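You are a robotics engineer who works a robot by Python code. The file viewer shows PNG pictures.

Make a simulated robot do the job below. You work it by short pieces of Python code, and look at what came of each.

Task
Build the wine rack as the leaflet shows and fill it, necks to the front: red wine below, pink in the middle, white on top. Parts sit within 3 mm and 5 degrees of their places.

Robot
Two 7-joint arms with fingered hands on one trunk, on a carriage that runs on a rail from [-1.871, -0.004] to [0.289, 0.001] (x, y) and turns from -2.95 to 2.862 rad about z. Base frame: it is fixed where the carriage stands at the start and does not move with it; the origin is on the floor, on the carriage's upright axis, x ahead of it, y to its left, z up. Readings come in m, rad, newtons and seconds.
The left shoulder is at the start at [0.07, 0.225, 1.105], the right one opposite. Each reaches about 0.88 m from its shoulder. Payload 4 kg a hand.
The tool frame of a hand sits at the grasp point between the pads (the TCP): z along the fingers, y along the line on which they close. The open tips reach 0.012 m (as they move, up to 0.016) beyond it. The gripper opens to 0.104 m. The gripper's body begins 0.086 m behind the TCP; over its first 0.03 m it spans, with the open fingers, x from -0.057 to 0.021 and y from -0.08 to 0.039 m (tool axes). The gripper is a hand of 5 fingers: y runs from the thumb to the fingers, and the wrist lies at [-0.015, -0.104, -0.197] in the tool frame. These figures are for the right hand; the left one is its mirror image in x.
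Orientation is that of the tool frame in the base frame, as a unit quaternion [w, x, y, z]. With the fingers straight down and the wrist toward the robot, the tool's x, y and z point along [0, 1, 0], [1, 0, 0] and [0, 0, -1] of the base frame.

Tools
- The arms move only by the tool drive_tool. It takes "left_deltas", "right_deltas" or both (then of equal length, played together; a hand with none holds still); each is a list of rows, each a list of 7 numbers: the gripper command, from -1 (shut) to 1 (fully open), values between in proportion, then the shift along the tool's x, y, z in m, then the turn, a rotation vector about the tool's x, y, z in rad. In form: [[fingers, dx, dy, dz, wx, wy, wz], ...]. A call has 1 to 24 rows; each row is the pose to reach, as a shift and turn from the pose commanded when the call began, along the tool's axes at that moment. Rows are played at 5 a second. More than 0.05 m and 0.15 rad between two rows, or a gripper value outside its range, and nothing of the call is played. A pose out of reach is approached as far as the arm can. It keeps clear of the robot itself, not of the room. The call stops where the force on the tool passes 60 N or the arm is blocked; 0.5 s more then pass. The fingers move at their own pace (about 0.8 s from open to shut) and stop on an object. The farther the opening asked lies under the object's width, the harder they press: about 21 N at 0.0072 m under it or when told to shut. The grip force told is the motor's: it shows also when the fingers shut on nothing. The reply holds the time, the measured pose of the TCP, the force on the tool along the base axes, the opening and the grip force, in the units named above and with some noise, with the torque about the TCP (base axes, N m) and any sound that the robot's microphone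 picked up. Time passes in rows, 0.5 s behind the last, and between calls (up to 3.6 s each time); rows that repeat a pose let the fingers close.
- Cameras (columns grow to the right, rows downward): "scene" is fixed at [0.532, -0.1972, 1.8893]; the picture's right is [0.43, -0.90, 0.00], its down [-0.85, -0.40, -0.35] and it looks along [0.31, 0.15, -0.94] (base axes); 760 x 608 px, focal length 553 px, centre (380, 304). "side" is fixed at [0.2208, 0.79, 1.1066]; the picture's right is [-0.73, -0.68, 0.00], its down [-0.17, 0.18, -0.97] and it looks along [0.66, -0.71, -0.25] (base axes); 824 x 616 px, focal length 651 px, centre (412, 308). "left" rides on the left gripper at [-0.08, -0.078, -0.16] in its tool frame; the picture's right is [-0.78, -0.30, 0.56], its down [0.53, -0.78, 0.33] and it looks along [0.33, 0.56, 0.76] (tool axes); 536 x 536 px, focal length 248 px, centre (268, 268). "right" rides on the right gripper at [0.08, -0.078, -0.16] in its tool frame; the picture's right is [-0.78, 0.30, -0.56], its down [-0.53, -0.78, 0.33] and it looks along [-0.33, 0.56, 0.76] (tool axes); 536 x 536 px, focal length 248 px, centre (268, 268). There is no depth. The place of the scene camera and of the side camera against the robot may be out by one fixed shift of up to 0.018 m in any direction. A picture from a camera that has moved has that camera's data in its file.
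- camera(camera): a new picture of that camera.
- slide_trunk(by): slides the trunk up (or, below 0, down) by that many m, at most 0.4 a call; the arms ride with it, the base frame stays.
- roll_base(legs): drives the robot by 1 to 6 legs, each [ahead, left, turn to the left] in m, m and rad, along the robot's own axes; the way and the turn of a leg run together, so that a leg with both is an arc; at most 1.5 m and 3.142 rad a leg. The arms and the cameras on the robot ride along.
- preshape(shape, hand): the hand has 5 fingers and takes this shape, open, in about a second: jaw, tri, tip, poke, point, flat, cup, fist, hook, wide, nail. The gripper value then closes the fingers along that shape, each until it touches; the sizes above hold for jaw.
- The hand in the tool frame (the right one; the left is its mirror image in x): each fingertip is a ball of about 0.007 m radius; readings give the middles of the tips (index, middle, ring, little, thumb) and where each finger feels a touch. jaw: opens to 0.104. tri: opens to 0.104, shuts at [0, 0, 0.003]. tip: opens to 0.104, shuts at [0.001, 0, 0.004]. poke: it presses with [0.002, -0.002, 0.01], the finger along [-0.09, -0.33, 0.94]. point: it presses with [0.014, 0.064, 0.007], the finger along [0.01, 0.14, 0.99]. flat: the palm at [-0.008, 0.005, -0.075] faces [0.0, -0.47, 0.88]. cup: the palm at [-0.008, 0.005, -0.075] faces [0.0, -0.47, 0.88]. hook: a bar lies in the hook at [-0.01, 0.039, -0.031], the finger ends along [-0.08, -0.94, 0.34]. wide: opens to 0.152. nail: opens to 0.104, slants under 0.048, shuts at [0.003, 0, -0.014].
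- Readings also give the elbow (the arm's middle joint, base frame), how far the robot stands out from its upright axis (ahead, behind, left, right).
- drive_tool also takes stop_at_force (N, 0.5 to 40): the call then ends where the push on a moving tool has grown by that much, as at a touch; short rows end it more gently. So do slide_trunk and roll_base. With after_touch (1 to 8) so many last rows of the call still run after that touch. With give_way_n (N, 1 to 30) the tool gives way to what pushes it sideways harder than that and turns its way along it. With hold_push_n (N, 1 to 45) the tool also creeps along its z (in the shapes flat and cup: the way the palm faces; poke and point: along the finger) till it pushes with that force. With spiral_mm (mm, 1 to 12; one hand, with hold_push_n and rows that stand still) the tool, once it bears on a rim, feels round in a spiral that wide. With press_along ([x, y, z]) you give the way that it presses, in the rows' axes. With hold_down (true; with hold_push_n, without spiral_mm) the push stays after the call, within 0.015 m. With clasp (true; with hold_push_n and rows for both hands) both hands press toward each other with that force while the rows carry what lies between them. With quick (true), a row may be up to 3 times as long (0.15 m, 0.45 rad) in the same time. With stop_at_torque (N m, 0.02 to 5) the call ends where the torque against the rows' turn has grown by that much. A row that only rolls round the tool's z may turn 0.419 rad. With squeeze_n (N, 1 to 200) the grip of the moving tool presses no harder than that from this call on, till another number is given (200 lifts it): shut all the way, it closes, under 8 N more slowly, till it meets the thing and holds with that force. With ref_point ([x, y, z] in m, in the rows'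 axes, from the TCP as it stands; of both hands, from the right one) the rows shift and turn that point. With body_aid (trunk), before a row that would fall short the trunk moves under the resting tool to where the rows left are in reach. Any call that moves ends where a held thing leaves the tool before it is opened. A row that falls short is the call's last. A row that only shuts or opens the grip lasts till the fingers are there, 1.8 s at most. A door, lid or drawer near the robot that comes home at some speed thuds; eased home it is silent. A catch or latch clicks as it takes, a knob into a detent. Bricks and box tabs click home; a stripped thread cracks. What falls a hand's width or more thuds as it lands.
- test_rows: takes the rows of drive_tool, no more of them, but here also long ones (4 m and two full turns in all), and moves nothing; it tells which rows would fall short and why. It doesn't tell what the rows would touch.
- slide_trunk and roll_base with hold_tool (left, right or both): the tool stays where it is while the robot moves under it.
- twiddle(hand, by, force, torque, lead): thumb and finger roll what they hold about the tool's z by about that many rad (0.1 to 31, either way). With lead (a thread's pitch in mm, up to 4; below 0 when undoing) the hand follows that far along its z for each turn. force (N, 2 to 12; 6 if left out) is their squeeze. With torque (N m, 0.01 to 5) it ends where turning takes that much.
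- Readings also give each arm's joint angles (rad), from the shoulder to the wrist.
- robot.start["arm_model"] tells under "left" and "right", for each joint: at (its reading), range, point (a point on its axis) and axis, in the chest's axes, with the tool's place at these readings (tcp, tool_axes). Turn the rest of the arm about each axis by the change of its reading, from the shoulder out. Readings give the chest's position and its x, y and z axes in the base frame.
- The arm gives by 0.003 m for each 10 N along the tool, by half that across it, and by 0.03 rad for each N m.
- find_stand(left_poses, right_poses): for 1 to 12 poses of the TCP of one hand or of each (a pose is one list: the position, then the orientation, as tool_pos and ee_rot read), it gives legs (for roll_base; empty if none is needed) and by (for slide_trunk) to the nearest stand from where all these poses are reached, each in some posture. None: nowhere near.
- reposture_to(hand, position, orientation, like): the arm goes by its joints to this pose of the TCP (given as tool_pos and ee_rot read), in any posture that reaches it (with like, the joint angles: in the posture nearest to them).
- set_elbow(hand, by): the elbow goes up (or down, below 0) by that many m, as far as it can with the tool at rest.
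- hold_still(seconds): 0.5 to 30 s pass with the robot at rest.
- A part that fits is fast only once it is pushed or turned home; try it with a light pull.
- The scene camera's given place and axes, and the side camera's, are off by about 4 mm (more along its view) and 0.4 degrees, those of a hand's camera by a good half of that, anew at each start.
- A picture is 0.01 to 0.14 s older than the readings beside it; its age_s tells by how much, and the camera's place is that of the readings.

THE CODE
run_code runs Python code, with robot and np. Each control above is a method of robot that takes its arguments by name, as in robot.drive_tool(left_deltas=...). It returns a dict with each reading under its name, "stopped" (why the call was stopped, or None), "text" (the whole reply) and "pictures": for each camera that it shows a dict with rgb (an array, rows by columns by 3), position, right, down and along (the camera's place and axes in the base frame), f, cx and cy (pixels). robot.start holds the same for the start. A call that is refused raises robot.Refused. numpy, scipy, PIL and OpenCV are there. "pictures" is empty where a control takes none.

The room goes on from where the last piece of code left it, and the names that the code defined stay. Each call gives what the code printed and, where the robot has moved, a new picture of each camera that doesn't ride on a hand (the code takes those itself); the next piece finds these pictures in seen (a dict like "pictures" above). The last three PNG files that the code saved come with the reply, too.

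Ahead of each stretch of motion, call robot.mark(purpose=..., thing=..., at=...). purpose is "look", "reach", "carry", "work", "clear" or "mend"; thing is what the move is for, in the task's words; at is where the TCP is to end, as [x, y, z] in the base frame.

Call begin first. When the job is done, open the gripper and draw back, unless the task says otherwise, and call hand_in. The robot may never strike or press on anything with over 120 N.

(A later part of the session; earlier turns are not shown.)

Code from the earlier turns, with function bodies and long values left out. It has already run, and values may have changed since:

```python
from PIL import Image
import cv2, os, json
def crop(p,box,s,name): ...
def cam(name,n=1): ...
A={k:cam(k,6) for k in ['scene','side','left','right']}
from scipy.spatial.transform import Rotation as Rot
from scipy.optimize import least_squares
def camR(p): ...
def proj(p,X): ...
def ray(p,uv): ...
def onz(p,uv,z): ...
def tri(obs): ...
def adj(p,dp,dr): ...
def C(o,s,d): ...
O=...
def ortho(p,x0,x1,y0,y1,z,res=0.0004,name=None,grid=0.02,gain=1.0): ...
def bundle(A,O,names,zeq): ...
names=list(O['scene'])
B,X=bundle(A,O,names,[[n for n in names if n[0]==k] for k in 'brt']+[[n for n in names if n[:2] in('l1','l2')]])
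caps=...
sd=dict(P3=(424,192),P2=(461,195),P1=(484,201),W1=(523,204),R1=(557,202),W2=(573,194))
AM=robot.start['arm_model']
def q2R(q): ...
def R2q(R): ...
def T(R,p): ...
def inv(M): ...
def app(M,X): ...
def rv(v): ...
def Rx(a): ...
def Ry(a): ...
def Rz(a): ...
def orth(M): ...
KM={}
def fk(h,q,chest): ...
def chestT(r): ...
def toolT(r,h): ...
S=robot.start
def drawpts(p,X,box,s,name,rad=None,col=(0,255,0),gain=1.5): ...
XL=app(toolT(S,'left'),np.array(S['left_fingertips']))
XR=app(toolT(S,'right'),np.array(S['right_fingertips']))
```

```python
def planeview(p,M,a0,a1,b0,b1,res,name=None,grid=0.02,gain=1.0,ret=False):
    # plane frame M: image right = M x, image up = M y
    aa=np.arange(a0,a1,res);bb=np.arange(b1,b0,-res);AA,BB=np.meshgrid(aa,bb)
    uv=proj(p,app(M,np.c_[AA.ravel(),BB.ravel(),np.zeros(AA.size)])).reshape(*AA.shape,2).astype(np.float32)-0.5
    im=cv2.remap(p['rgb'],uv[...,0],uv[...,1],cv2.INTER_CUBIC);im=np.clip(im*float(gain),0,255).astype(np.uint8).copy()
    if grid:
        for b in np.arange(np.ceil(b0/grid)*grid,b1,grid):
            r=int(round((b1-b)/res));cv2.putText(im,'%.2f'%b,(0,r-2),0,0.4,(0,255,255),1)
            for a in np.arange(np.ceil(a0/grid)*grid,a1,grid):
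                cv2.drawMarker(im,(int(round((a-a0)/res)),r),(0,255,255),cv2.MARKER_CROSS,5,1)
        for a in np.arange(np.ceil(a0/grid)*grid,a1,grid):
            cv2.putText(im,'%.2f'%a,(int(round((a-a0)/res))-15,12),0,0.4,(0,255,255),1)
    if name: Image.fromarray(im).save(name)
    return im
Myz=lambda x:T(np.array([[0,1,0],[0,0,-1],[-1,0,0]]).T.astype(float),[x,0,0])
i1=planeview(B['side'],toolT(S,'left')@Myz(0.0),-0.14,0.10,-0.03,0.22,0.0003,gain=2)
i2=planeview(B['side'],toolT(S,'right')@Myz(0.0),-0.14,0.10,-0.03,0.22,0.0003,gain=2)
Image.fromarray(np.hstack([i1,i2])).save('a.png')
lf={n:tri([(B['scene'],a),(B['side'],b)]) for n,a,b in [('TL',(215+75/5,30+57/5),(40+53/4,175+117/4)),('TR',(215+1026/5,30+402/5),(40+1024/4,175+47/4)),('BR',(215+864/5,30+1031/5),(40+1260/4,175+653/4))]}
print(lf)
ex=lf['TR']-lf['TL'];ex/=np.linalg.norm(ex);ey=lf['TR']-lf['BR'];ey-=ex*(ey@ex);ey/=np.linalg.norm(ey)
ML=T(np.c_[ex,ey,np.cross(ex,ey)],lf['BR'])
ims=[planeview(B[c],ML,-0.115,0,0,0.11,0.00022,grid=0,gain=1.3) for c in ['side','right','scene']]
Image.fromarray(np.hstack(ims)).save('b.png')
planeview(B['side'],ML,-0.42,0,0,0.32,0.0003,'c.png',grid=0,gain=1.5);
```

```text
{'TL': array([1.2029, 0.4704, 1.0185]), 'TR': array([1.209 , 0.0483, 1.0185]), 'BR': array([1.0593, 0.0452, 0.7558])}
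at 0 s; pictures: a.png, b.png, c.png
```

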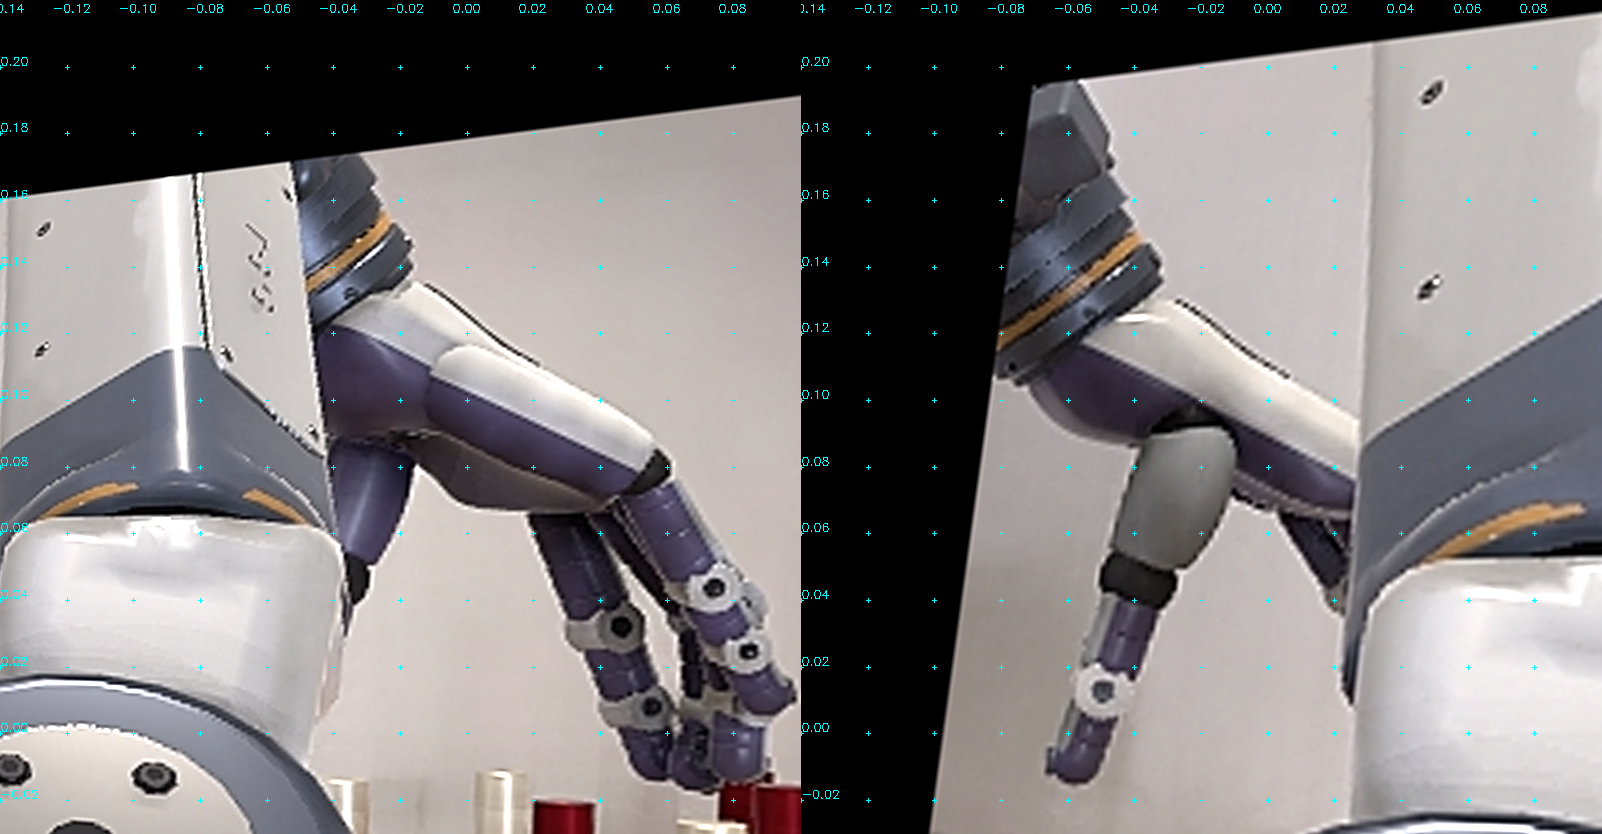

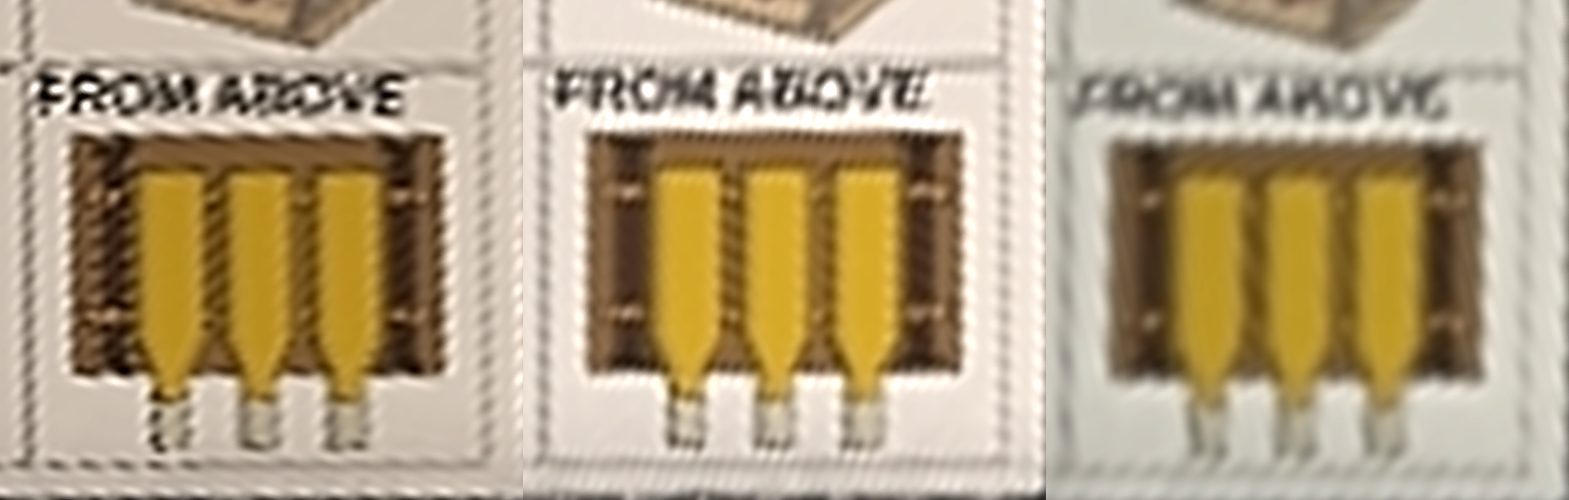

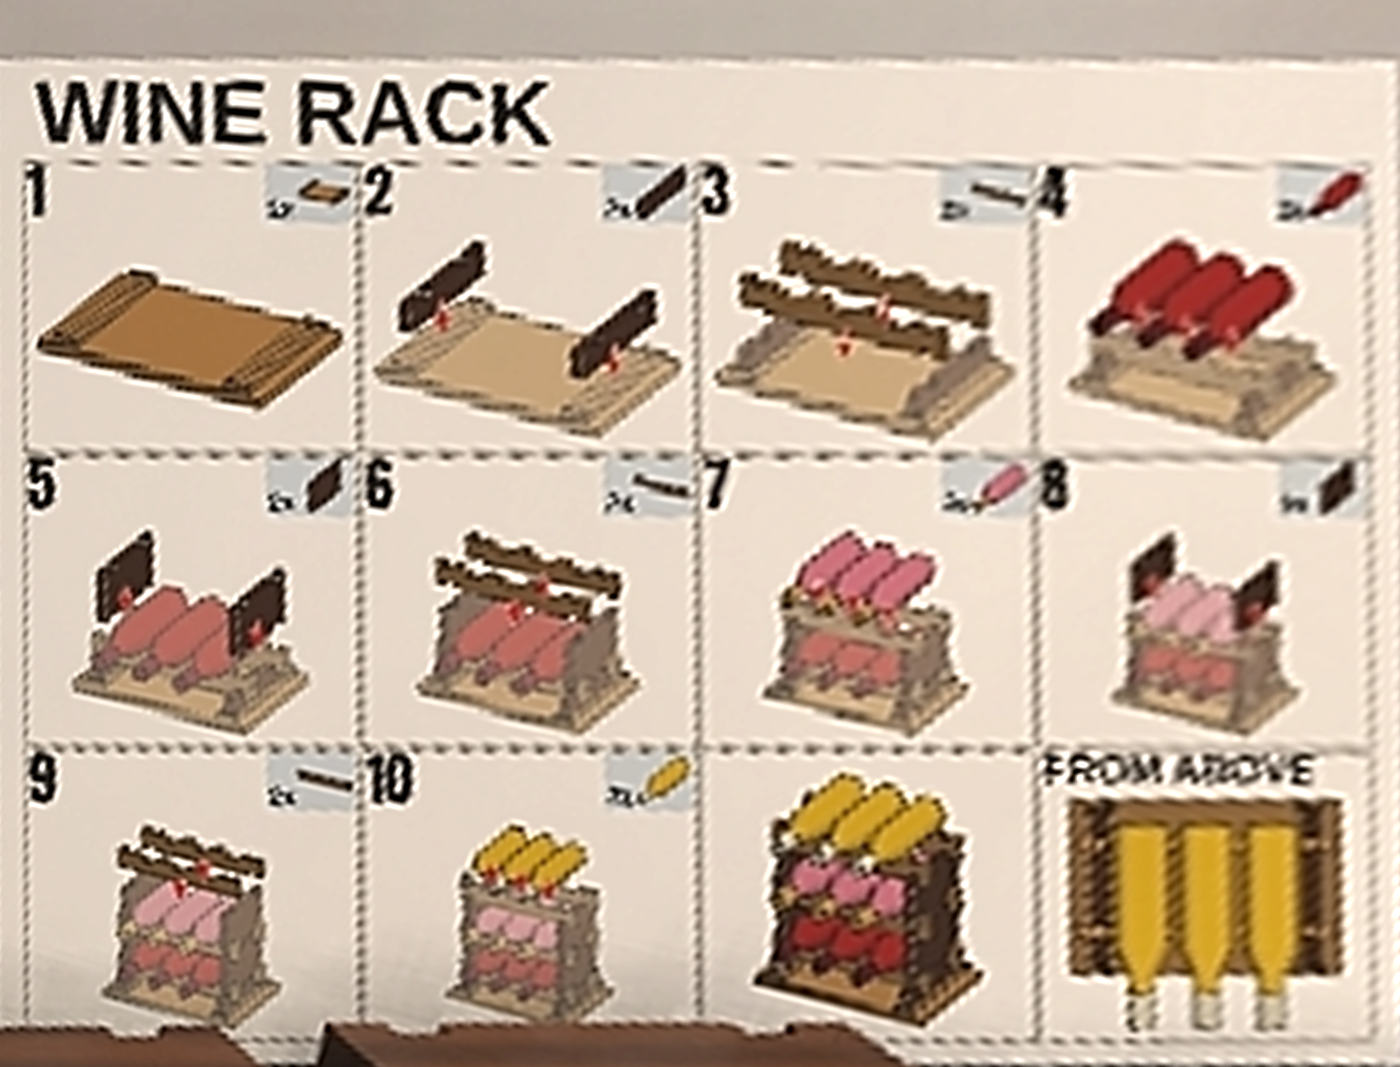

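```python
RD=np.array([[0,1,0],[1,0,0],[0,0,-1]],float).T
def pose7(M): return [float(v) for v in M[:3,3]]+R2q(M[:3,:3])
def row(M0,M,g):
    D=inv(M0)@M; return [float(g)]+[float(v) for v in D[:3,3]]+[float(v) for v in Rot.from_matrix(D[:3,:3]).as_rotvec()]
r=robot.test_rows(right_deltas=[row(toolT(S,'right'),T(RD,[0.7,-0.1,0.9]),0),row(toolT(S,'right'),T(RD,[1.0,-0.1,0.9]),0)])
print(r)
print(robot.find_stand(right_poses=[pose7(T(RD,[1.206,-0.106,0.76]))]))
print(robot.find_stand(right_poses=[pose7(T(RD,[1.125,-0.09,0.76]))],left_poses=[pose7(T(Rz(-np.pi/2)@RD,[0.897,0.116,0.79]))]))
BOT={k:onz(B['scene'],caps[k],0.987)[:2] for k in caps};print(BOT)
crop(A['scene'],(440,200,760,608),3,'a.png')
crop(A['right'],(180,0,536,536),2.5,'b.png')
```

```text
{'stopped': None, 'text': 'right hand would fall short: row 2 (row 2: the arm is stretched; short by 0.174 m and 0.0 rad; no clear posture reaches the last pose from here; with body_aid the robot looks for a place from which the rows are in reach)\nright fingertips at the last pose, as now bent (base frame): [[1.058, -0.093, 0.897], [1.059, -0.11, 0.896], [1.059, -0.127, 0.9], [1.057, -0.142, 0.919], [0.941, -0.099, 0.898]]', 'right hand would fall short': 'row 2 (row 2: the arm is stretched; short by 0.174 m and 0.0 rad; no clear posture reaches the last pose from here; with body_aid the robot looks for a place from which the rows are in reach)', 'right fingertips at the last pose, as now bent (base frame)': [[1.058, -0.093, 0.897], [1.059, -0.11, 0.896], [1.059, -0.127, 0.9], [1.057, -0.142, 0.919], [0.941, -0.099, 0.898]], 'pictures': {}}
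{'stopped': None, 'text': 'legs: [[0.2893, 0.0006, 0.0], [0.0, 0.0, 1.047]]\nby: -0.1', 'legs': [[0.2893, 0.0006, 0.0], [0.0, 0.0, 1.047]], 'by': -0.1, 'pictures': {}}
{'stopped': None, 'text': 'legs: [[0.2893, 0.0006, 0.0], [0.0, 0.0, 0.262]]\nby: -0.1', 'legs': [[0.2893, 0.0006, 0.0], [0.0, 0.0, 0.262]], 'by': -0.1, 'pictures': {}}
{'P3': array([ 1.2084, -0.3089]), 'P2': array([ 1.0858, -0.2922]), 'P1': array([ 0.9766, -0.2241]), 'W1': array([ 0.8826, -0.2177]), 'R1': array([ 0.8695, -0.3154]), 'R2': array([ 1.044 , -0.4004]), 'R3': array([ 1.0859, -0.4948]), 'W2': array([ 0.9296, -0.4822]), 'W3': array([ 0.8114, -0.438 ])}
at 0 s; pictures: scene, side, a.png, b.png
```

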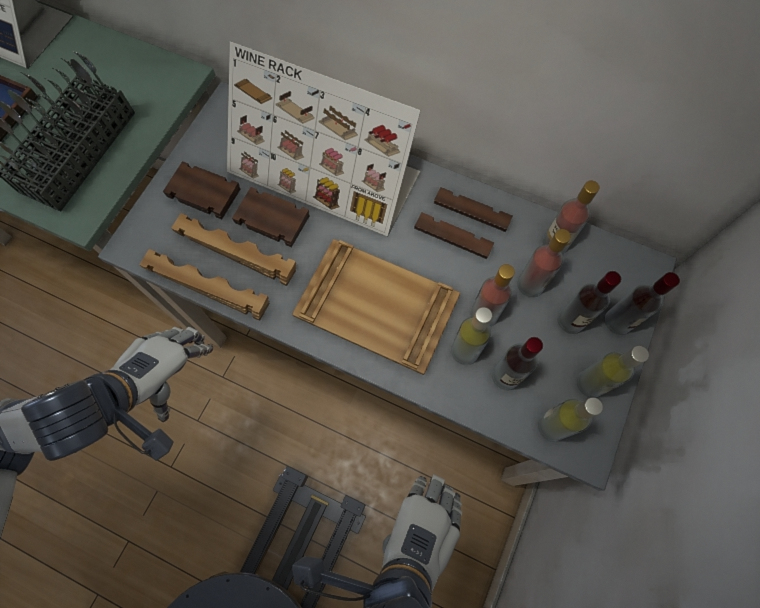

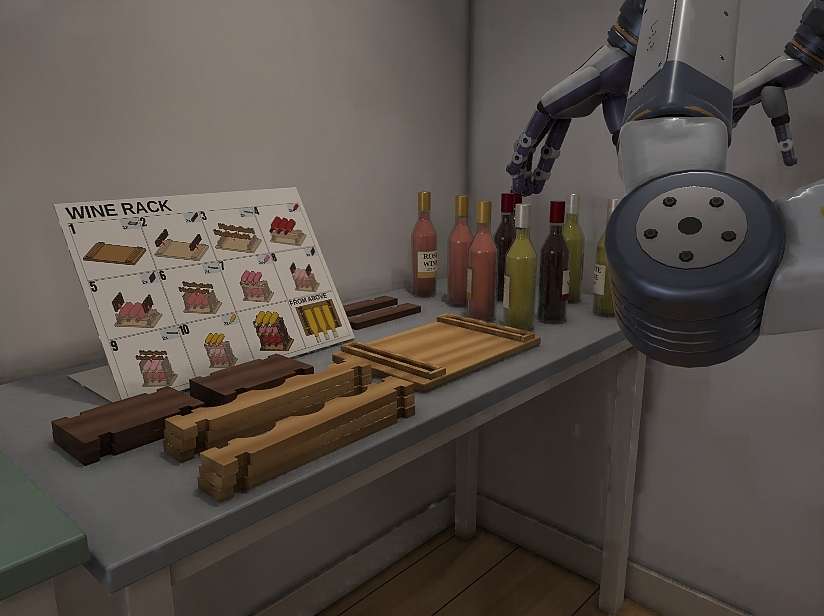

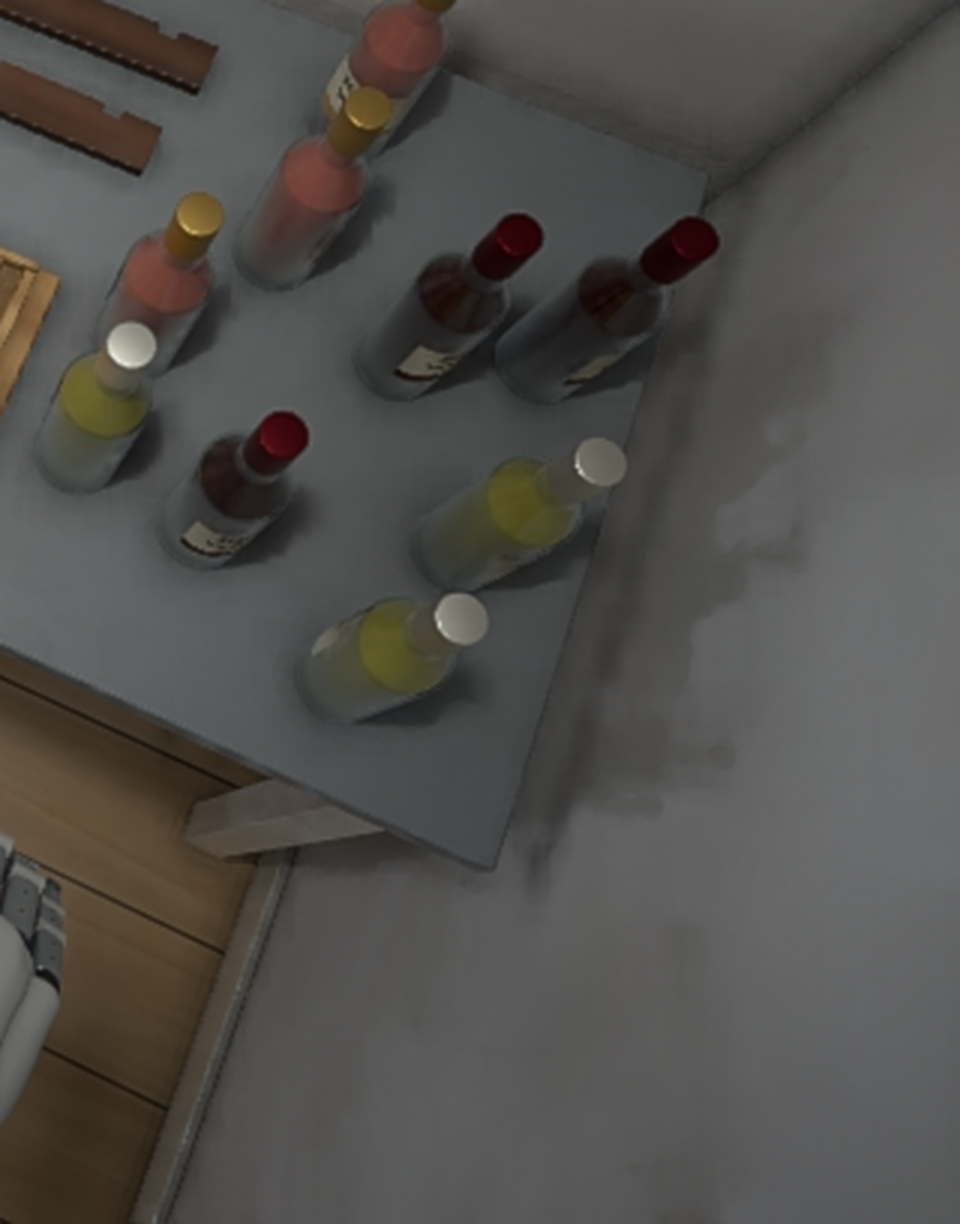

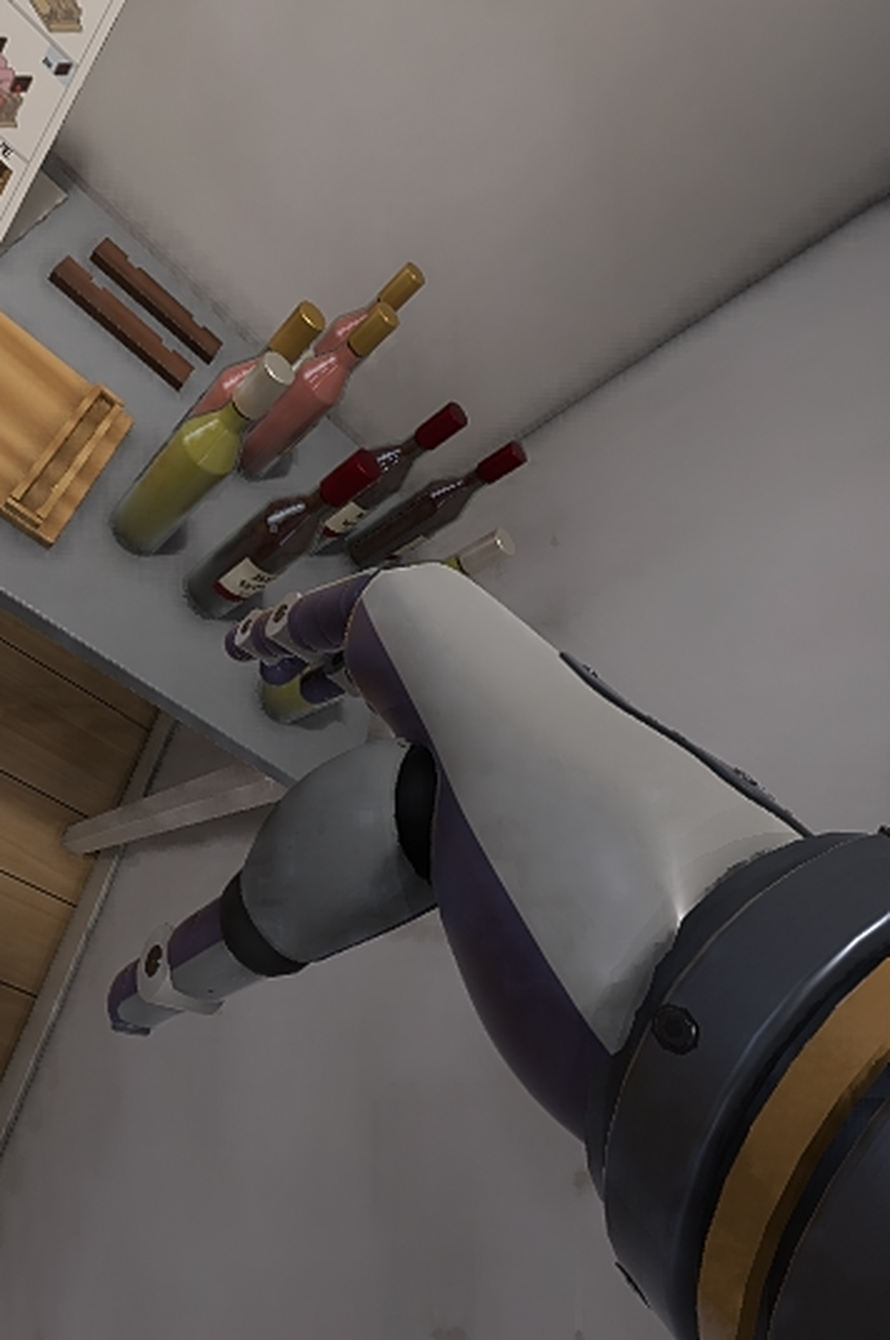

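```python
# room corner from vertical line
def vline(obs):
    Aa=[];b=[]
    for p,uv in obs:
        d=ray(p,uv)[:2];d/=np.linalg.norm(d);n=np.array([-d[1],d[0]]);Aa.append(n);b.append(n@p['position'][:2])
    return np.linalg.lstsq(np.array(Aa),np.array(b),rcond=None)[0]
print('corner',vline([(B['scene'],(760,201)),(B['scene'],(677,268)),(B['side'],(467,100)),(B['right'],(536,77)),(B['right'],(392,173))]))
print('wall base', onz(B['scene'],(440+295/3,200+850/3),0.08),onz(B['scene'],(440+160/3,200+1222/3),0.08))
ZT=0.7495
def handspheres(h,w):
    a=w/2+0.007;k=(a-0.007)/0.052;zt=0.0035+0.005*4*k*(1-k)
    L=[]
    def cap(p,q,r0,r1,n):
        for t in np.linspace(0,1,n): L.append(np.r_[np.array(p)*(1-t)+np.array(q)*t,r0*(1-t)+r1*t])
    for x0,x1,my,mz,py0,py1,pz,dz in [(0.012,0.006,0.025,-0.072,0.030,0.048,-0.031,0),(-0.012,-0.011,0.032,-0.078,0.042,0.064,-0.034,0),(-0.033,-0.028,0.029,-0.078,0.038,0.058,-0.036,-0.004),(-0.048,-0.043,0.018,-0.082,0.028,0.042,-0.046,-0.02)]:
        pip=[(x0+x1)/2,py0+(py1-py0)*k,pz]
        cap([x1,a,zt+dz],pip,0.007,0.009,6);cap(pip,[x0,my,mz],0.009,0.01,4)
    tb=np.array([0,-0.022,-0.088]);tt=np.array([0,-a,zt-0.001]);tm=tb*.5+tt*.5+[0,-0.008*(1-k),0]
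    cap(tt,tm,0.007,0.010,6);cap(tm,tb,0.014,0.016,4)
    for x in (0.006,-0.017,-0.041): cap([x,0.018,-0.084],[-0.015+(x+0.017)*.45,-0.04,-0.112],0.017,0.024,4)
    cap([-0.015,-0.055,-0.132],[-0.015,-0.075,-0.158],0.037,0.038,2)
    L.append([-0.015,-0.104,-0.197,0.055])
    cap([0.02,-0.08,-0.165],[0.07,-0.085,-0.17],0.012,0.012,3);L.append([0.085,-0.086,-0.172,0.024])
    L=np.array(L)
    if h=='left': L[:,0]*=-1
    return L
def armspheres(Pj):
    L=[np.r_[Pj[1]*(1-t)+Pj[3]*t,0.062] for t in (0.3,0.5,0.7,0.85)]+[np.r_[Pj[3],0.078]]+[np.r_[Pj[3]*(1-t)+Pj[5]*t,0.056-0.012*t] for t in (0.2,0.35,0.5,0.65,0.8)]
    return np.array(L)
def sdbox(X,M,hs):
    q=np.abs((X-M[:3,3])@M[:3,:3])-hs;return np.linalg.norm(np.maximum(q,0),axis=1)+np.minimum(q.max(1),0)
BPROF=np.array([[0,.0285],[.150,.0285],[.182,.0135],[.2375,.014]])
def sdbottle(X,M):
    Y=(X-M[:3,3])@M[:3,:3];rho=np.hypot(Y[:,0],Y[:,1]);z=Y[:,2]
    def cyl(z0,z1,r):
        a=rho-r;b=np.maximum(z0-z,z-z1);return np.hypot(np.maximum(a,0),np.maximum(b,0))+np.minimum(np.maximum(a,b),0)
    return np.minimum.reduce([cyl(0,.153,.0285),cyl(.15,.163,.0245),cyl(.15,.174,.02),cyl(.15,.2375,.014)])
I3=np.eye(3)
def lying(c,yaw): return T(Rz(yaw)@np.array([[0,-1,0],[1,0,0],[0,0,1.]]).T,c)
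DIM=dict(low=(0.18,0.04,0.015),rail=(0.29,0.042,0.015),tall=(0.15,0.09,0.015))
ENV={'table':('box',T(I3,[1.02,0.024,ZT-0.05]),np.array([.285,.598,.05])),
 'wallR':('box',T(I3,[0,-1.6,1]),np.array([3,1,2.])),'wallB':('box',T(I3,[2.31,0,1]),np.array([1,3,2.])),
 'leaflet':('box',ML@T(I3,[-0.211,0.15,-0.001]),np.array([.212,.152,.002])),
 'base':('box',T(I3,[0.897,-0.004,ZT+0.008]),np.array([.1,.155,.008])),
 'stackR1':('box',lying([0.7765,0.354,ZT+.0225],0.045),np.array([.147,.023,.0225])),
 'stackR2':('box',lying([0.878,0.339,ZT+.0225],0.016),np.array([.147,.023,.0225])),
 'stackA':('box',lying([0.980,0.489,ZT+.015],0.03),np.array([.076,.046,.015])),
 'stackB':('box',lying([0.9865,0.3075,ZT+.015],0.023),np.array([.076,.046,.015])),
 'low1':('box',lying([1.1245,-0.0915,ZT+.0075],-0.012),np.array([.09,.02,.0075])),
 'low2':('box',lying([1.2063,-0.1058,ZT+.0075],0.0),np.array([.09,.02,.0075])),
 'green':('box',T(I3,[1.02,1.3,0.5]),np.array([.32,.63,.42]))}
for k in BOT: ENV[k]=('bottle',T(I3,[*BOT[k],ZT]),None)
def clear(Sph,env=None,skip=()):
    env=ENV if env is None else env;best=(9,None,-1)
    for k,(t,M,hs) in env.items():
        if k in skip: continue
        d=(sdbox(Sph[:,:3],M,hs) if t=='box' else sdbottle(Sph[:,:3],M))-Sph[:,3];i=d.argmin()
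        if d[i]<best[0]: best=(float(d[i]),k,int(i))
    return best
def wsph(M,L): return np.c_[app(M,L[:,:3]),L[:,3]]
def ikstep(h,q,chest,M,it=30,W=None,qn=None,kn=0.0):
    q=q.copy();rng=KM[h]['rng']
    for i in range(it):
        F,Pj,Ax=fk(h,q,chest)
        e=np.r_[M[:3,3]-F[:3,3],0.3*Rot.from_matrix(M[:3,:3]@F[:3,:3].T).as_rotvec()]
        if np.linalg.norm(e)<2e-5: break
        J=np.r_[np.cross(Ax,F[:3,3]-Pj).T,0.3*Ax.T];w=np.ones(7) if W is None else W.copy()
        for _ in range(3):
            Jw=J*w;dq=w*(Jw.T@np.linalg.solve(Jw@Jw.T+1e-4*np.eye(6),e))
            bad=((q+dq<rng[:,0]+.02)&(dq<0)|(q+dq>rng[:,1]-.02)&(dq>0))&(w>0)
            if not bad.any(): break
            w[bad]=0
        q=q+dq*min(1,0.3/max(np.abs(dq).max(),1e-9))
    return q,np.linalg.norm(e)
def chest(x,th,z): return T(Rz(th),[x,0.001,z])
from scipy.interpolate import PchipInterpolator
from scipy.ndimage import gaussian_filter1d
from scipy.spatial.transform import Slerp
def dense(wps,blend=0.03):
    # wps: list of (M,g); corners rounded; returns dense poses, grips
    Ps=[];Qs=[];Gs=[]
    for (M0,g0),(M1,g1) in zip(wps[:-1],wps[1:]):
        dr=Rot.from_matrix(M1[:3,:3]@M0[:3,:3].T).as_rotvec();d=max(np.linalg.norm(M1[:3,3]-M0[:3,3]),np.linalg.norm(dr)/3,0.002)
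        n=max(2,int(d/0.001));t=np.arange(n)/n
        Ps.append(M0[:3,3]+np.outer(t,M1[:3,3]-M0[:3,3]));Qs.append((Rot.from_rotvec(np.outer(t,dr))*Rot.from_matrix(M0[:3,:3])).as_quat());Gs.append(g0+t*(g1-g0))
    Ps.append([wps[-1][0][:3,3]]);Qs.append([Rot.from_matrix(wps[-1][0][:3,:3]).as_quat()]);Gs.append([wps[-1][1]])
    P_=np.vstack(Ps);Q=np.vstack(Qs);G=np.concatenate(Gs)
    for i in range(1,len(Q)):
        if Q[i]@Q[i-1]<0: Q[i]*=-1
    if blend>0 and len(wps)>2:
        Z=np.c_[P_,Q];n=len(Z);sg=min(blend/0.001/2,n/8);m=min(int(3*sg)+1,n-1)
        Zp=np.r_[2*Z[0]-Z[m:0:-1],Z,2*Z[-1]-Z[-2:-m-2:-1]];Z2=gaussian_filter1d(Zp,sg,axis=0,truncate=3)[m:m+n];Z2[0]=Z[0];Z2[-1]=Z[-1];P_=Z2[:,:3];Q=Z2[:,3:]/np.linalg.norm(Z2[:,3:],axis=1)[:,None]
    return P_,Rot.from_quat(Q),G
def plen(D,v,w):
    P_,R_,G=D;ds=np.maximum(np.linalg.norm(np.diff(P_,axis=0),axis=1)/v,(R_[1:]*R_[:-1].inv()).magnitude()/w);return np.r_[0,np.cumsum(ds+1e-9)]
def ease(n,a,b):
    vv=np.ones(n)
    for i in range(n): vv[i]=min(1,(i+1)/(a+1),(n-i)/(b+1))
    return np.cumsum(vv)
def nrows(D,v=0.045,w=0.14,a=1,b=2):
    s=plen(D,v,w)[-1];n=1
    while ease(n,a,b)[-1]<s: n+=1
    return n
def sample(D,n,v=0.045,w=0.14,a=1,b=2):
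    s=plen(D,v,w);e=ease(n,a,b);u=np.interp(e/e[-1]*s[-1],s,np.arange(len(s)));P_,R_,G=D;ix=np.arange(len(s))
    Rs=Slerp(ix,R_)(np.clip(u,0,len(s)-1)).as_matrix()
    return [(T(Rs[i],[np.interp(u[i],ix,P_[:,j]) for j in range(3)]),float(np.interp(u[i],ix,G))) for i in range(n)]
def path(wps,blend=0.03,n=None,**k):
    D=dense(wps,blend);return sample(D,n or nrows(D,**k),**k)
def gof(w): return float(np.clip(w/0.104*2-1,-1,1))
def wof(g): return (g+1)/2*0.104
def sim(h,q,ch,rows,skip=(),env=None,held=None,verbose=False,w=None):
    out=[];wh=(9,);wa=(9,);we=0;lim=9
    for i,(M,g) in enumerate(rows):
        q,e=ikstep(h,q,ch,M);F,Pj,Ax=fk(h,q,ch)
        Hs=wsph(M,handspheres(h,wof(g) if w is None else w));As=armspheres(Pj)
        if held is not None: Hs=np.r_[Hs,wsph(M,held)]
        c1=clear(Hs,env,skip);c2=clear(As,env);l=np.minimum(q-KM[h]['rng'][:,0],KM[h]['rng'][:,1]-q)
        if c1[0]<wh[0]: wh=c1+(i,)
        if c2[0]<wa[0]: wa=c2+(i,)
        we=max(we,e);lim=min(lim,l.min());out.append((q,np.r_[Hs,As],Pj[3]))
        if verbose: print(i,M[:3,3],np.round(q,2),Pj[3],'%.3f'%e,c1,c2)
    f=lambda c:'%.3f %s s%d r%d'%c
    print(h,'n',len(rows),'err %.4f lim %.2f'%(we,lim),'| hand',f(wh),'| arm',f(wa),'| q',np.round(q,2),'elb',np.round(Pj[3],2))
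    return out
def pairclear(S1,S2):
    return (np.linalg.norm(S1[:,None,:3]-S2[None,:,:3],axis=2)-S1[:,None,3]-S2[None,:,3]).min()
```

```text
corner [ 1.3333 -0.6126]
wall base [ 0.7953 -0.6022  0.08  ] [ 0.4147 -0.5986  0.08  ]
at 0 s; pictures: none, as the robot has not moved
```

```python
ENV['wallB']=('box',T(I3,[2.325,0,1]),np.array([1,3,2.]))
def wrap(a): return (a+np.pi)%(2*np.pi)-np.pi
def swivel(h,Pj):
    s,e,w=Pj[1],Pj[3],Pj[5];u=(w-s)/np.linalg.norm(w-s);up=np.array([0,0,1.])-u*u[2];up/=np.linalg.norm(up);out=np.cross(up,u)*(1 if h=='left' else -1)
    return np.arctan2((e-s)@up,(e-s)@out)   # 0 = out, + = up
def ikswivel(h,ch,M,phi):
    # all in-limit solutions with the elbow at swivel phi
    m=KM[h];sg=1 if h=='left' else -1
    w=app(M,[0.015*sg,-0.1044,-0.1972]);s=app(ch,[0.07,0.225*sg,0]);d=np.linalg.norm(w-s);l1=np.hypot(.34,.02);l2=np.hypot(.32,.02)
    if d>=l1+l2-1e-4: return []
    u=(w-s)/d;a=(l1*l1-l2*l2+d*d)/(2*d);rr=np.sqrt(max(l1*l1-a*a,0));up=np.array([0,0,1.])-u*u[2];up/=np.linalg.norm(up);out=np.cross(up,u)*sg
    v=out*np.cos(phi)+up*np.sin(phi);e=s+a*u+rr*v
    q4=np.pi-np.arccos(np.clip((l1*l1+l2*l2-d*d)/(2*l1*l2),-1,1))+np.arctan(.02/.34)+np.arctan(.02/.32)
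    q0=np.zeros(7);q0[3]=q4;F0,P0,A0=fk(h,q0,np.eye(4))
    def fr(s,e,w):
        x=(w-s)/np.linalg.norm(w-s);y=e-s-x*((e-s)@x);y/=np.linalg.norm(y);return np.c_[x,y,np.cross(x,y)]
    Rs=ch[:3,:3].T@fr(s,e,w)@fr(P0[1],P0[3],P0[5]).T
    a1,a2,a3=Rot.from_matrix(Rs).as_euler('YXZ');sols=[]
    for b1,b2,b3 in[(a1,a2,a3),(wrap(a1+np.pi),wrap(np.pi-a2),wrap(a3+np.pi))]:
        q=np.array([-b1,b2*sg,b3*sg,q4,0,0,0])
        if (q[:4]<m['rng'][:4,0]).any() or (q[:4]>m['rng'][:4,1]).any(): continue
        F,Pj,Ax=fk(h,q,ch);z=Ax[4];y=Ax[5];Fw=np.c_[np.cross(y,z),y,z]
        c1,c2,c3=Rot.from_matrix(orth(Fw.T@M[:3,:3]@F[:3,:3].T@Fw)).as_euler('ZYZ')
        for c in[(c1,c2,c3),(wrap(c1+np.pi),-c2,wrap(c3+np.pi))]:
            qq=q.copy();qq[4:]=c
            if (qq>m['rng'][:,0]).all() and (qq<m['rng'][:,1]).all(): sols.append(qq)
    return sols
def sweep(h,ch,M,w=0.05,skip=(),phis=(-75,-50,-25,0,25,50,75)):
    print(h,'hand',clear(wsph(M,handspheres(h,w)),skip=skip))
    for p in phis:
        ss=ikswivel(h,ch,M,np.radians(p))
        if ss:
            F,Pj,Ax=fk(h,ss[0],ch);c=clear(armspheres(Pj));print('  ',p,'%.3f %s'%c[:2],np.round(ss[0][:4],2),[np.round(s[4:],2).tolist() for s in ss],'%.4f'%np.abs(F-M).max())
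for h in KM:
    F,Pj,Ax=fk(h,np.array(S[h+'_joint angles']),chestT(S));print(np.degrees(swivel(h,Pj)),ikswivel(h,chestT(S),F,swivel(h,Pj)))
GV=np.diag([-1.,1,-1]);TK=np.array([[-1,0,0],[0,0,-1],[0,-1,0]],float).T
print('low1 right');sweep('right',chest(.289,0.4,1.105),ENV['low1'][1]@T(GV,[0.03,0,0.009]),0.06,skip=('low1','table'))
print('low2 right');sweep('right',chest(.289,0.9,1.105),ENV['low2'][1]@T(GV,[0.03,0,0.009]),0.06,skip=('low2','table'))
print('low1 left');sweep('left',chest(.289,-0.5,1.105),ENV['low1'][1]@T(GV,[-0.03,0,0.009]),0.06,skip=('low1','table'))
print('low2 left');sweep('left',chest(.289,-1.0,1.05),ENV['low2'][1]@T(GV,[-0.03,0,0.009]),0.06,skip=('low2','table'))
for th in (0,0.3):
  for y in (.116,-.124):
    print('groove',th,y);sweep('left',chest(.289,th,1.105),T(Rz(-np.pi/2)@RD,[0.885,y,0.8]),0.04)
for y in (.116,-.124):
    print('groove right hand',y);sweep('right',chest(.289,0,1.105),T(Rz(np.sign(y)*np.pi/2)@RD,[0.885,y,0.8]),0.04)
```

```text
-40.90151263084447 []
-27.187441917429652 [array([ 1.4495,  0.878 , -0.829 ,  2.0092, -1.9555,  1.8477, -2.2439]), array([ 1.4495,  0.878 , -0.829 ,  2.0092,  1.1861, -1.8477,  0.8977])]
low1 right
right hand (0.01301866541454119, 'low2', 12)
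   -75 -0.014 W1 [ 0.8   0.36 -0.01  1.01] [[0.12, -1.2, 0.23]] 0.0001
   -50 -0.036 W1 [ 0.85  0.56 -0.42  1.01] [[-2.73, 1.15, -2.69], [0.41, -1.15, 0.45]] 0.0002
   -25 -0.055 W1 [ 1.    0.72 -0.9   1.01] [[-2.44, 1.03, -2.48], [0.7, -1.03, 0.66]] 0.0002
   0 -0.040 W1 [ 1.26  0.8  -1.46  1.01] [[-2.17, 0.87, -2.3], [0.97, -0.87, 0.84]] 0.0002
   25 -0.011 W1 [ 1.55  0.76 -2.05  1.01] [[-1.88, 0.68, -2.17], [1.26, -0.68, 0.97]] 0.0002
   50 0.008 P1 [ 1.74  0.63 -2.56  1.01] [[-1.55, 0.46, -2.11], [1.59, -0.46, 1.03]] 0.0002
low2 right
right hand (0.018328361680398832, 'low1', 40)
   -75 -0.002 W1 [0.5  0.82 0.61 0.89] [[0.26, -1.13, 0.01]] 0.0001
   -50 -0.025 W1 [0.37 0.98 0.31 0.89] [[-2.58, 1.06, -2.94], [0.56, -1.06, 0.2]] 0.0001
   -25 -0.042 W1 [ 0.32  1.16 -0.05  0.89] [[-2.28, 0.93, -2.77], [0.86, -0.93, 0.38]] 0.0002
   0 -0.028 W1 [ 0.5   1.33 -0.62  0.89] [[-1.98, 0.77, -2.63], [1.16, -0.77, 0.51]] 0.0002
   25 -0.007 P1 [ 1.35  1.39 -1.84  0.89] [[-1.65, 0.58, -2.56], [1.5, -0.58, 0.58]] 0.0002
low1 left
left hand (0.012159013956844397, 'low2', 12)
   -75 0.088 base [ 0.92  0.22 -0.15  0.86] [[-0.03, -1.19, 0.49]] 0.0000
   -50 0.087 stackR1 [ 0.99  0.38 -0.57  0.86] [[-2.86, 1.16, -2.45], [0.29, -1.16, 0.69]] 0.0001
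   -25 0.116 stackR1 [ 1.13  0.5  -1.03  0.86] [[-2.54, 1.08, -2.27], [0.6, -1.08, 0.87]] 0.0001
   0 0.142 leaflet [ 1.32  0.55 -1.53  0.86] [[-2.23, 0.96, -2.11], [0.91, -0.96, 1.03]] 0.0001
   25 0.146 leaflet [ 1.52  0.52 -2.03  0.86] [[-1.91, 0.79, -2.0], [1.23, -0.79, 1.15]] 0.0001
   50 0.152 P1 [ 1.67  0.4  -2.5   0.86] [[-1.55, 0.61, -1.95], [1.6, -0.61, 1.19]] 0.0001
low2 left
left hand (0.017608378960274413, 'low1', 40)
   -75 0.034 base [0.73 0.73 0.33 0.95] [[0.06, -1.29, 0.33]] 0.0000
   -50 0.061 base [ 0.69  0.92 -0.04  0.95] [[-2.75, 1.24, -2.6], [0.39, -1.24, 0.54]] 0.0001
   -25 0.084 leaflet [ 0.79  1.11 -0.51  0.95] [[-2.44, 1.14, -2.41], [0.7, -1.14, 0.73]] 0.0001
   0 0.086 leaflet [ 1.17  1.23 -1.26  0.95] [[-2.13, 0.98, -2.26], [1.01, -0.98, 0.88]] 0.0001
   25 0.091 leaflet [ 1.73  1.2  -2.17  0.95] [[-1.81, 0.79, -2.16], [1.34, -0.79, 0.98]] 0.0001
   50 0.099 leaflet [-1.14  2.09  0.33  0.95] [[-1.43, 0.59, -2.14], [1.71, -0.59, 1.0]] 0.0001
   75 0.108 leaflet [-1.1   2.29 -0.09  0.95] [[-0.89, 0.4, -2.31], [2.25, -0.4, 0.83]] 0.0001
groove 0 0.116
left hand (0.01926627218934908, 'base', 0)
   -75 0.081 stackR1 [ 0.77  0.14 -0.22  1.29] [[-2.2, 1.82, 1.99], [0.94, -1.82, -1.15]] 0.0001
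   -50 0.101 stackR1 [ 0.87  0.38 -0.61  1.29] [[-1.84, 1.57, 2.11], [1.3, -1.57, -1.03]] 0.0001
   -25 0.138 stackR1 [ 1.08  0.55 -1.06  1.29] [[-1.5, 1.31, 2.13], [1.64, -1.31, -1.01]] 0.0001
   0 0.167 stackR2 [ 1.38  0.61 -1.57  1.29] [[-1.13, 1.05, 2.06], [2.01, -1.05, -1.08]] 0.0001
   25 0.182 stackR2 [ 1.67  0.55 -2.09  1.29] [[-0.66, 0.84, 1.85], [2.48, -0.84, -1.29]] 0.0001
   50 0.194 stackR2 [ 1.88  0.37 -2.54  1.29] [[-0.06, 0.74, 1.5]] 0.0001
groove 0 -0.124
left hand (0.007883664706726445, 'W1', 15)
   -75 0.114 stackR1 [ 0.93 -0.23 -0.49  0.96] [[-2.33, 1.5, 2.19], [0.81, -1.5, -0.95]] 0.0001
   -50 0.107 stackR1 [ 1.05 -0.08 -0.86  0.96] [[-1.97, 1.33, 2.31], [1.17, -1.33, -0.84]] 0.0001
   -25 0.136 stackR1 [ 1.22  0.02 -1.25  0.96] [[-1.6, 1.13, 2.35], [1.54, -1.13, -0.79]] 0.0001
   0 0.185 stackR1 [ 1.41  0.04 -1.64  0.96] [[-1.19, 0.93, 2.31], [1.95, -0.93, -0.83]] 0.0001
   25 0.186 W1 [ 1.6  -0.01 -2.04  0.96] [[-0.7, 0.76, 2.15], [2.45, -0.76, -1.0]] 0.0001
   50 0.181 W1 [ 1.75 -0.13 -2.42  0.96] [[-0.09, 0.68, 1.86]] 0.0001
groove 0.3 0.116
left hand (0.01926627218934908, 'base', 0)
   -75 0.125 stackR1 [ 1.   -0.18 -0.42  0.83] [[-2.23, 1.68, 1.82], [0.91, -1.68, -1.32]] 0.0001
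   -50 0.136 stackR1 [ 1.1  -0.04 -0.81  0.83] [[-1.83, 1.52, 1.9], [1.31, -1.52, -1.24]] 0.0001
   -25 0.155 stackR1 [ 1.24  0.05 -1.21  0.83] [[-1.44, 1.34, 1.91], [1.7, -1.34, -1.23]] 0.0001
   0 0.167 stackR2 [ 1.41  0.08 -1.63  0.83] [[-1.02, 1.17, 1.85], [2.12, -1.17, -1.29]] 0.0001
   25 0.177 stackR2 [ 1.57  0.04 -2.04  0.83] [[-0.56, 1.04, 1.71], [2.58, -1.04, -1.43]] 0.0001
   50 0.184 stackR2 [ 1.71 -0.07 -2.44  0.83] [[-0.05, 0.99, 1.51]] 0.0001
groove 0.3 -0.124
left hand (0.007883664706726445, 'W1', 15)
groove right hand 0.116
right hand (0.01926627218934908, 'base', 0)
   -75 0.119 table [ 0.91 -0.21 -0.48  0.99] [[-2.33, 1.52, 2.19], [0.81, -1.52, -0.95]] 0.0002
   -50 0.101 W1 [ 1.04 -0.05 -0.85  0.99] [[-1.96, 1.34, 2.31], [1.18, -1.34, -0.84]] 0.0002
   -25 0.082 W1 [ 1.21  0.05 -1.24  0.99] [[-1.6, 1.13, 2.35], [1.54, -1.13, -0.79]] 0.0002
   0 0.079 W1 [ 1.41  0.07 -1.64  0.99] [[-1.19, 0.93, 2.31], [1.95, -0.93, -0.83]] 0.0002
   25 0.095 W1 [ 1.6   0.02 -2.04  0.99] [[-0.7, 0.75, 2.14], [2.44, -0.75, -1.0]] 0.0002
   50 0.121 W1 [ 1.76 -0.1  -2.42  0.99] [[-0.09, 0.67, 1.84]] 0.0002
groove right hand -0.124
right hand (0.006672299407273574, 'W1', 15)
   0 0.065 W1 [ 1.41  0.22 -1.64  1.24] [[-2.03, 1.97, -0.58], [1.11, -1.97, 2.56]] 0.0002
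   25 0.083 W1 [ 1.65  0.16 -2.05  1.24] [[-1.66, 1.72, -0.51], [1.48, -1.72, 2.63]] 0.0002
   50 0.107 W1 [ 1.84  0.   -2.43  1.24] [[-1.31, 1.46, -0.54], [1.83, -1.46, 2.61]] 0.0002
at 0 s; pictures: none, as the robot has not moved
```

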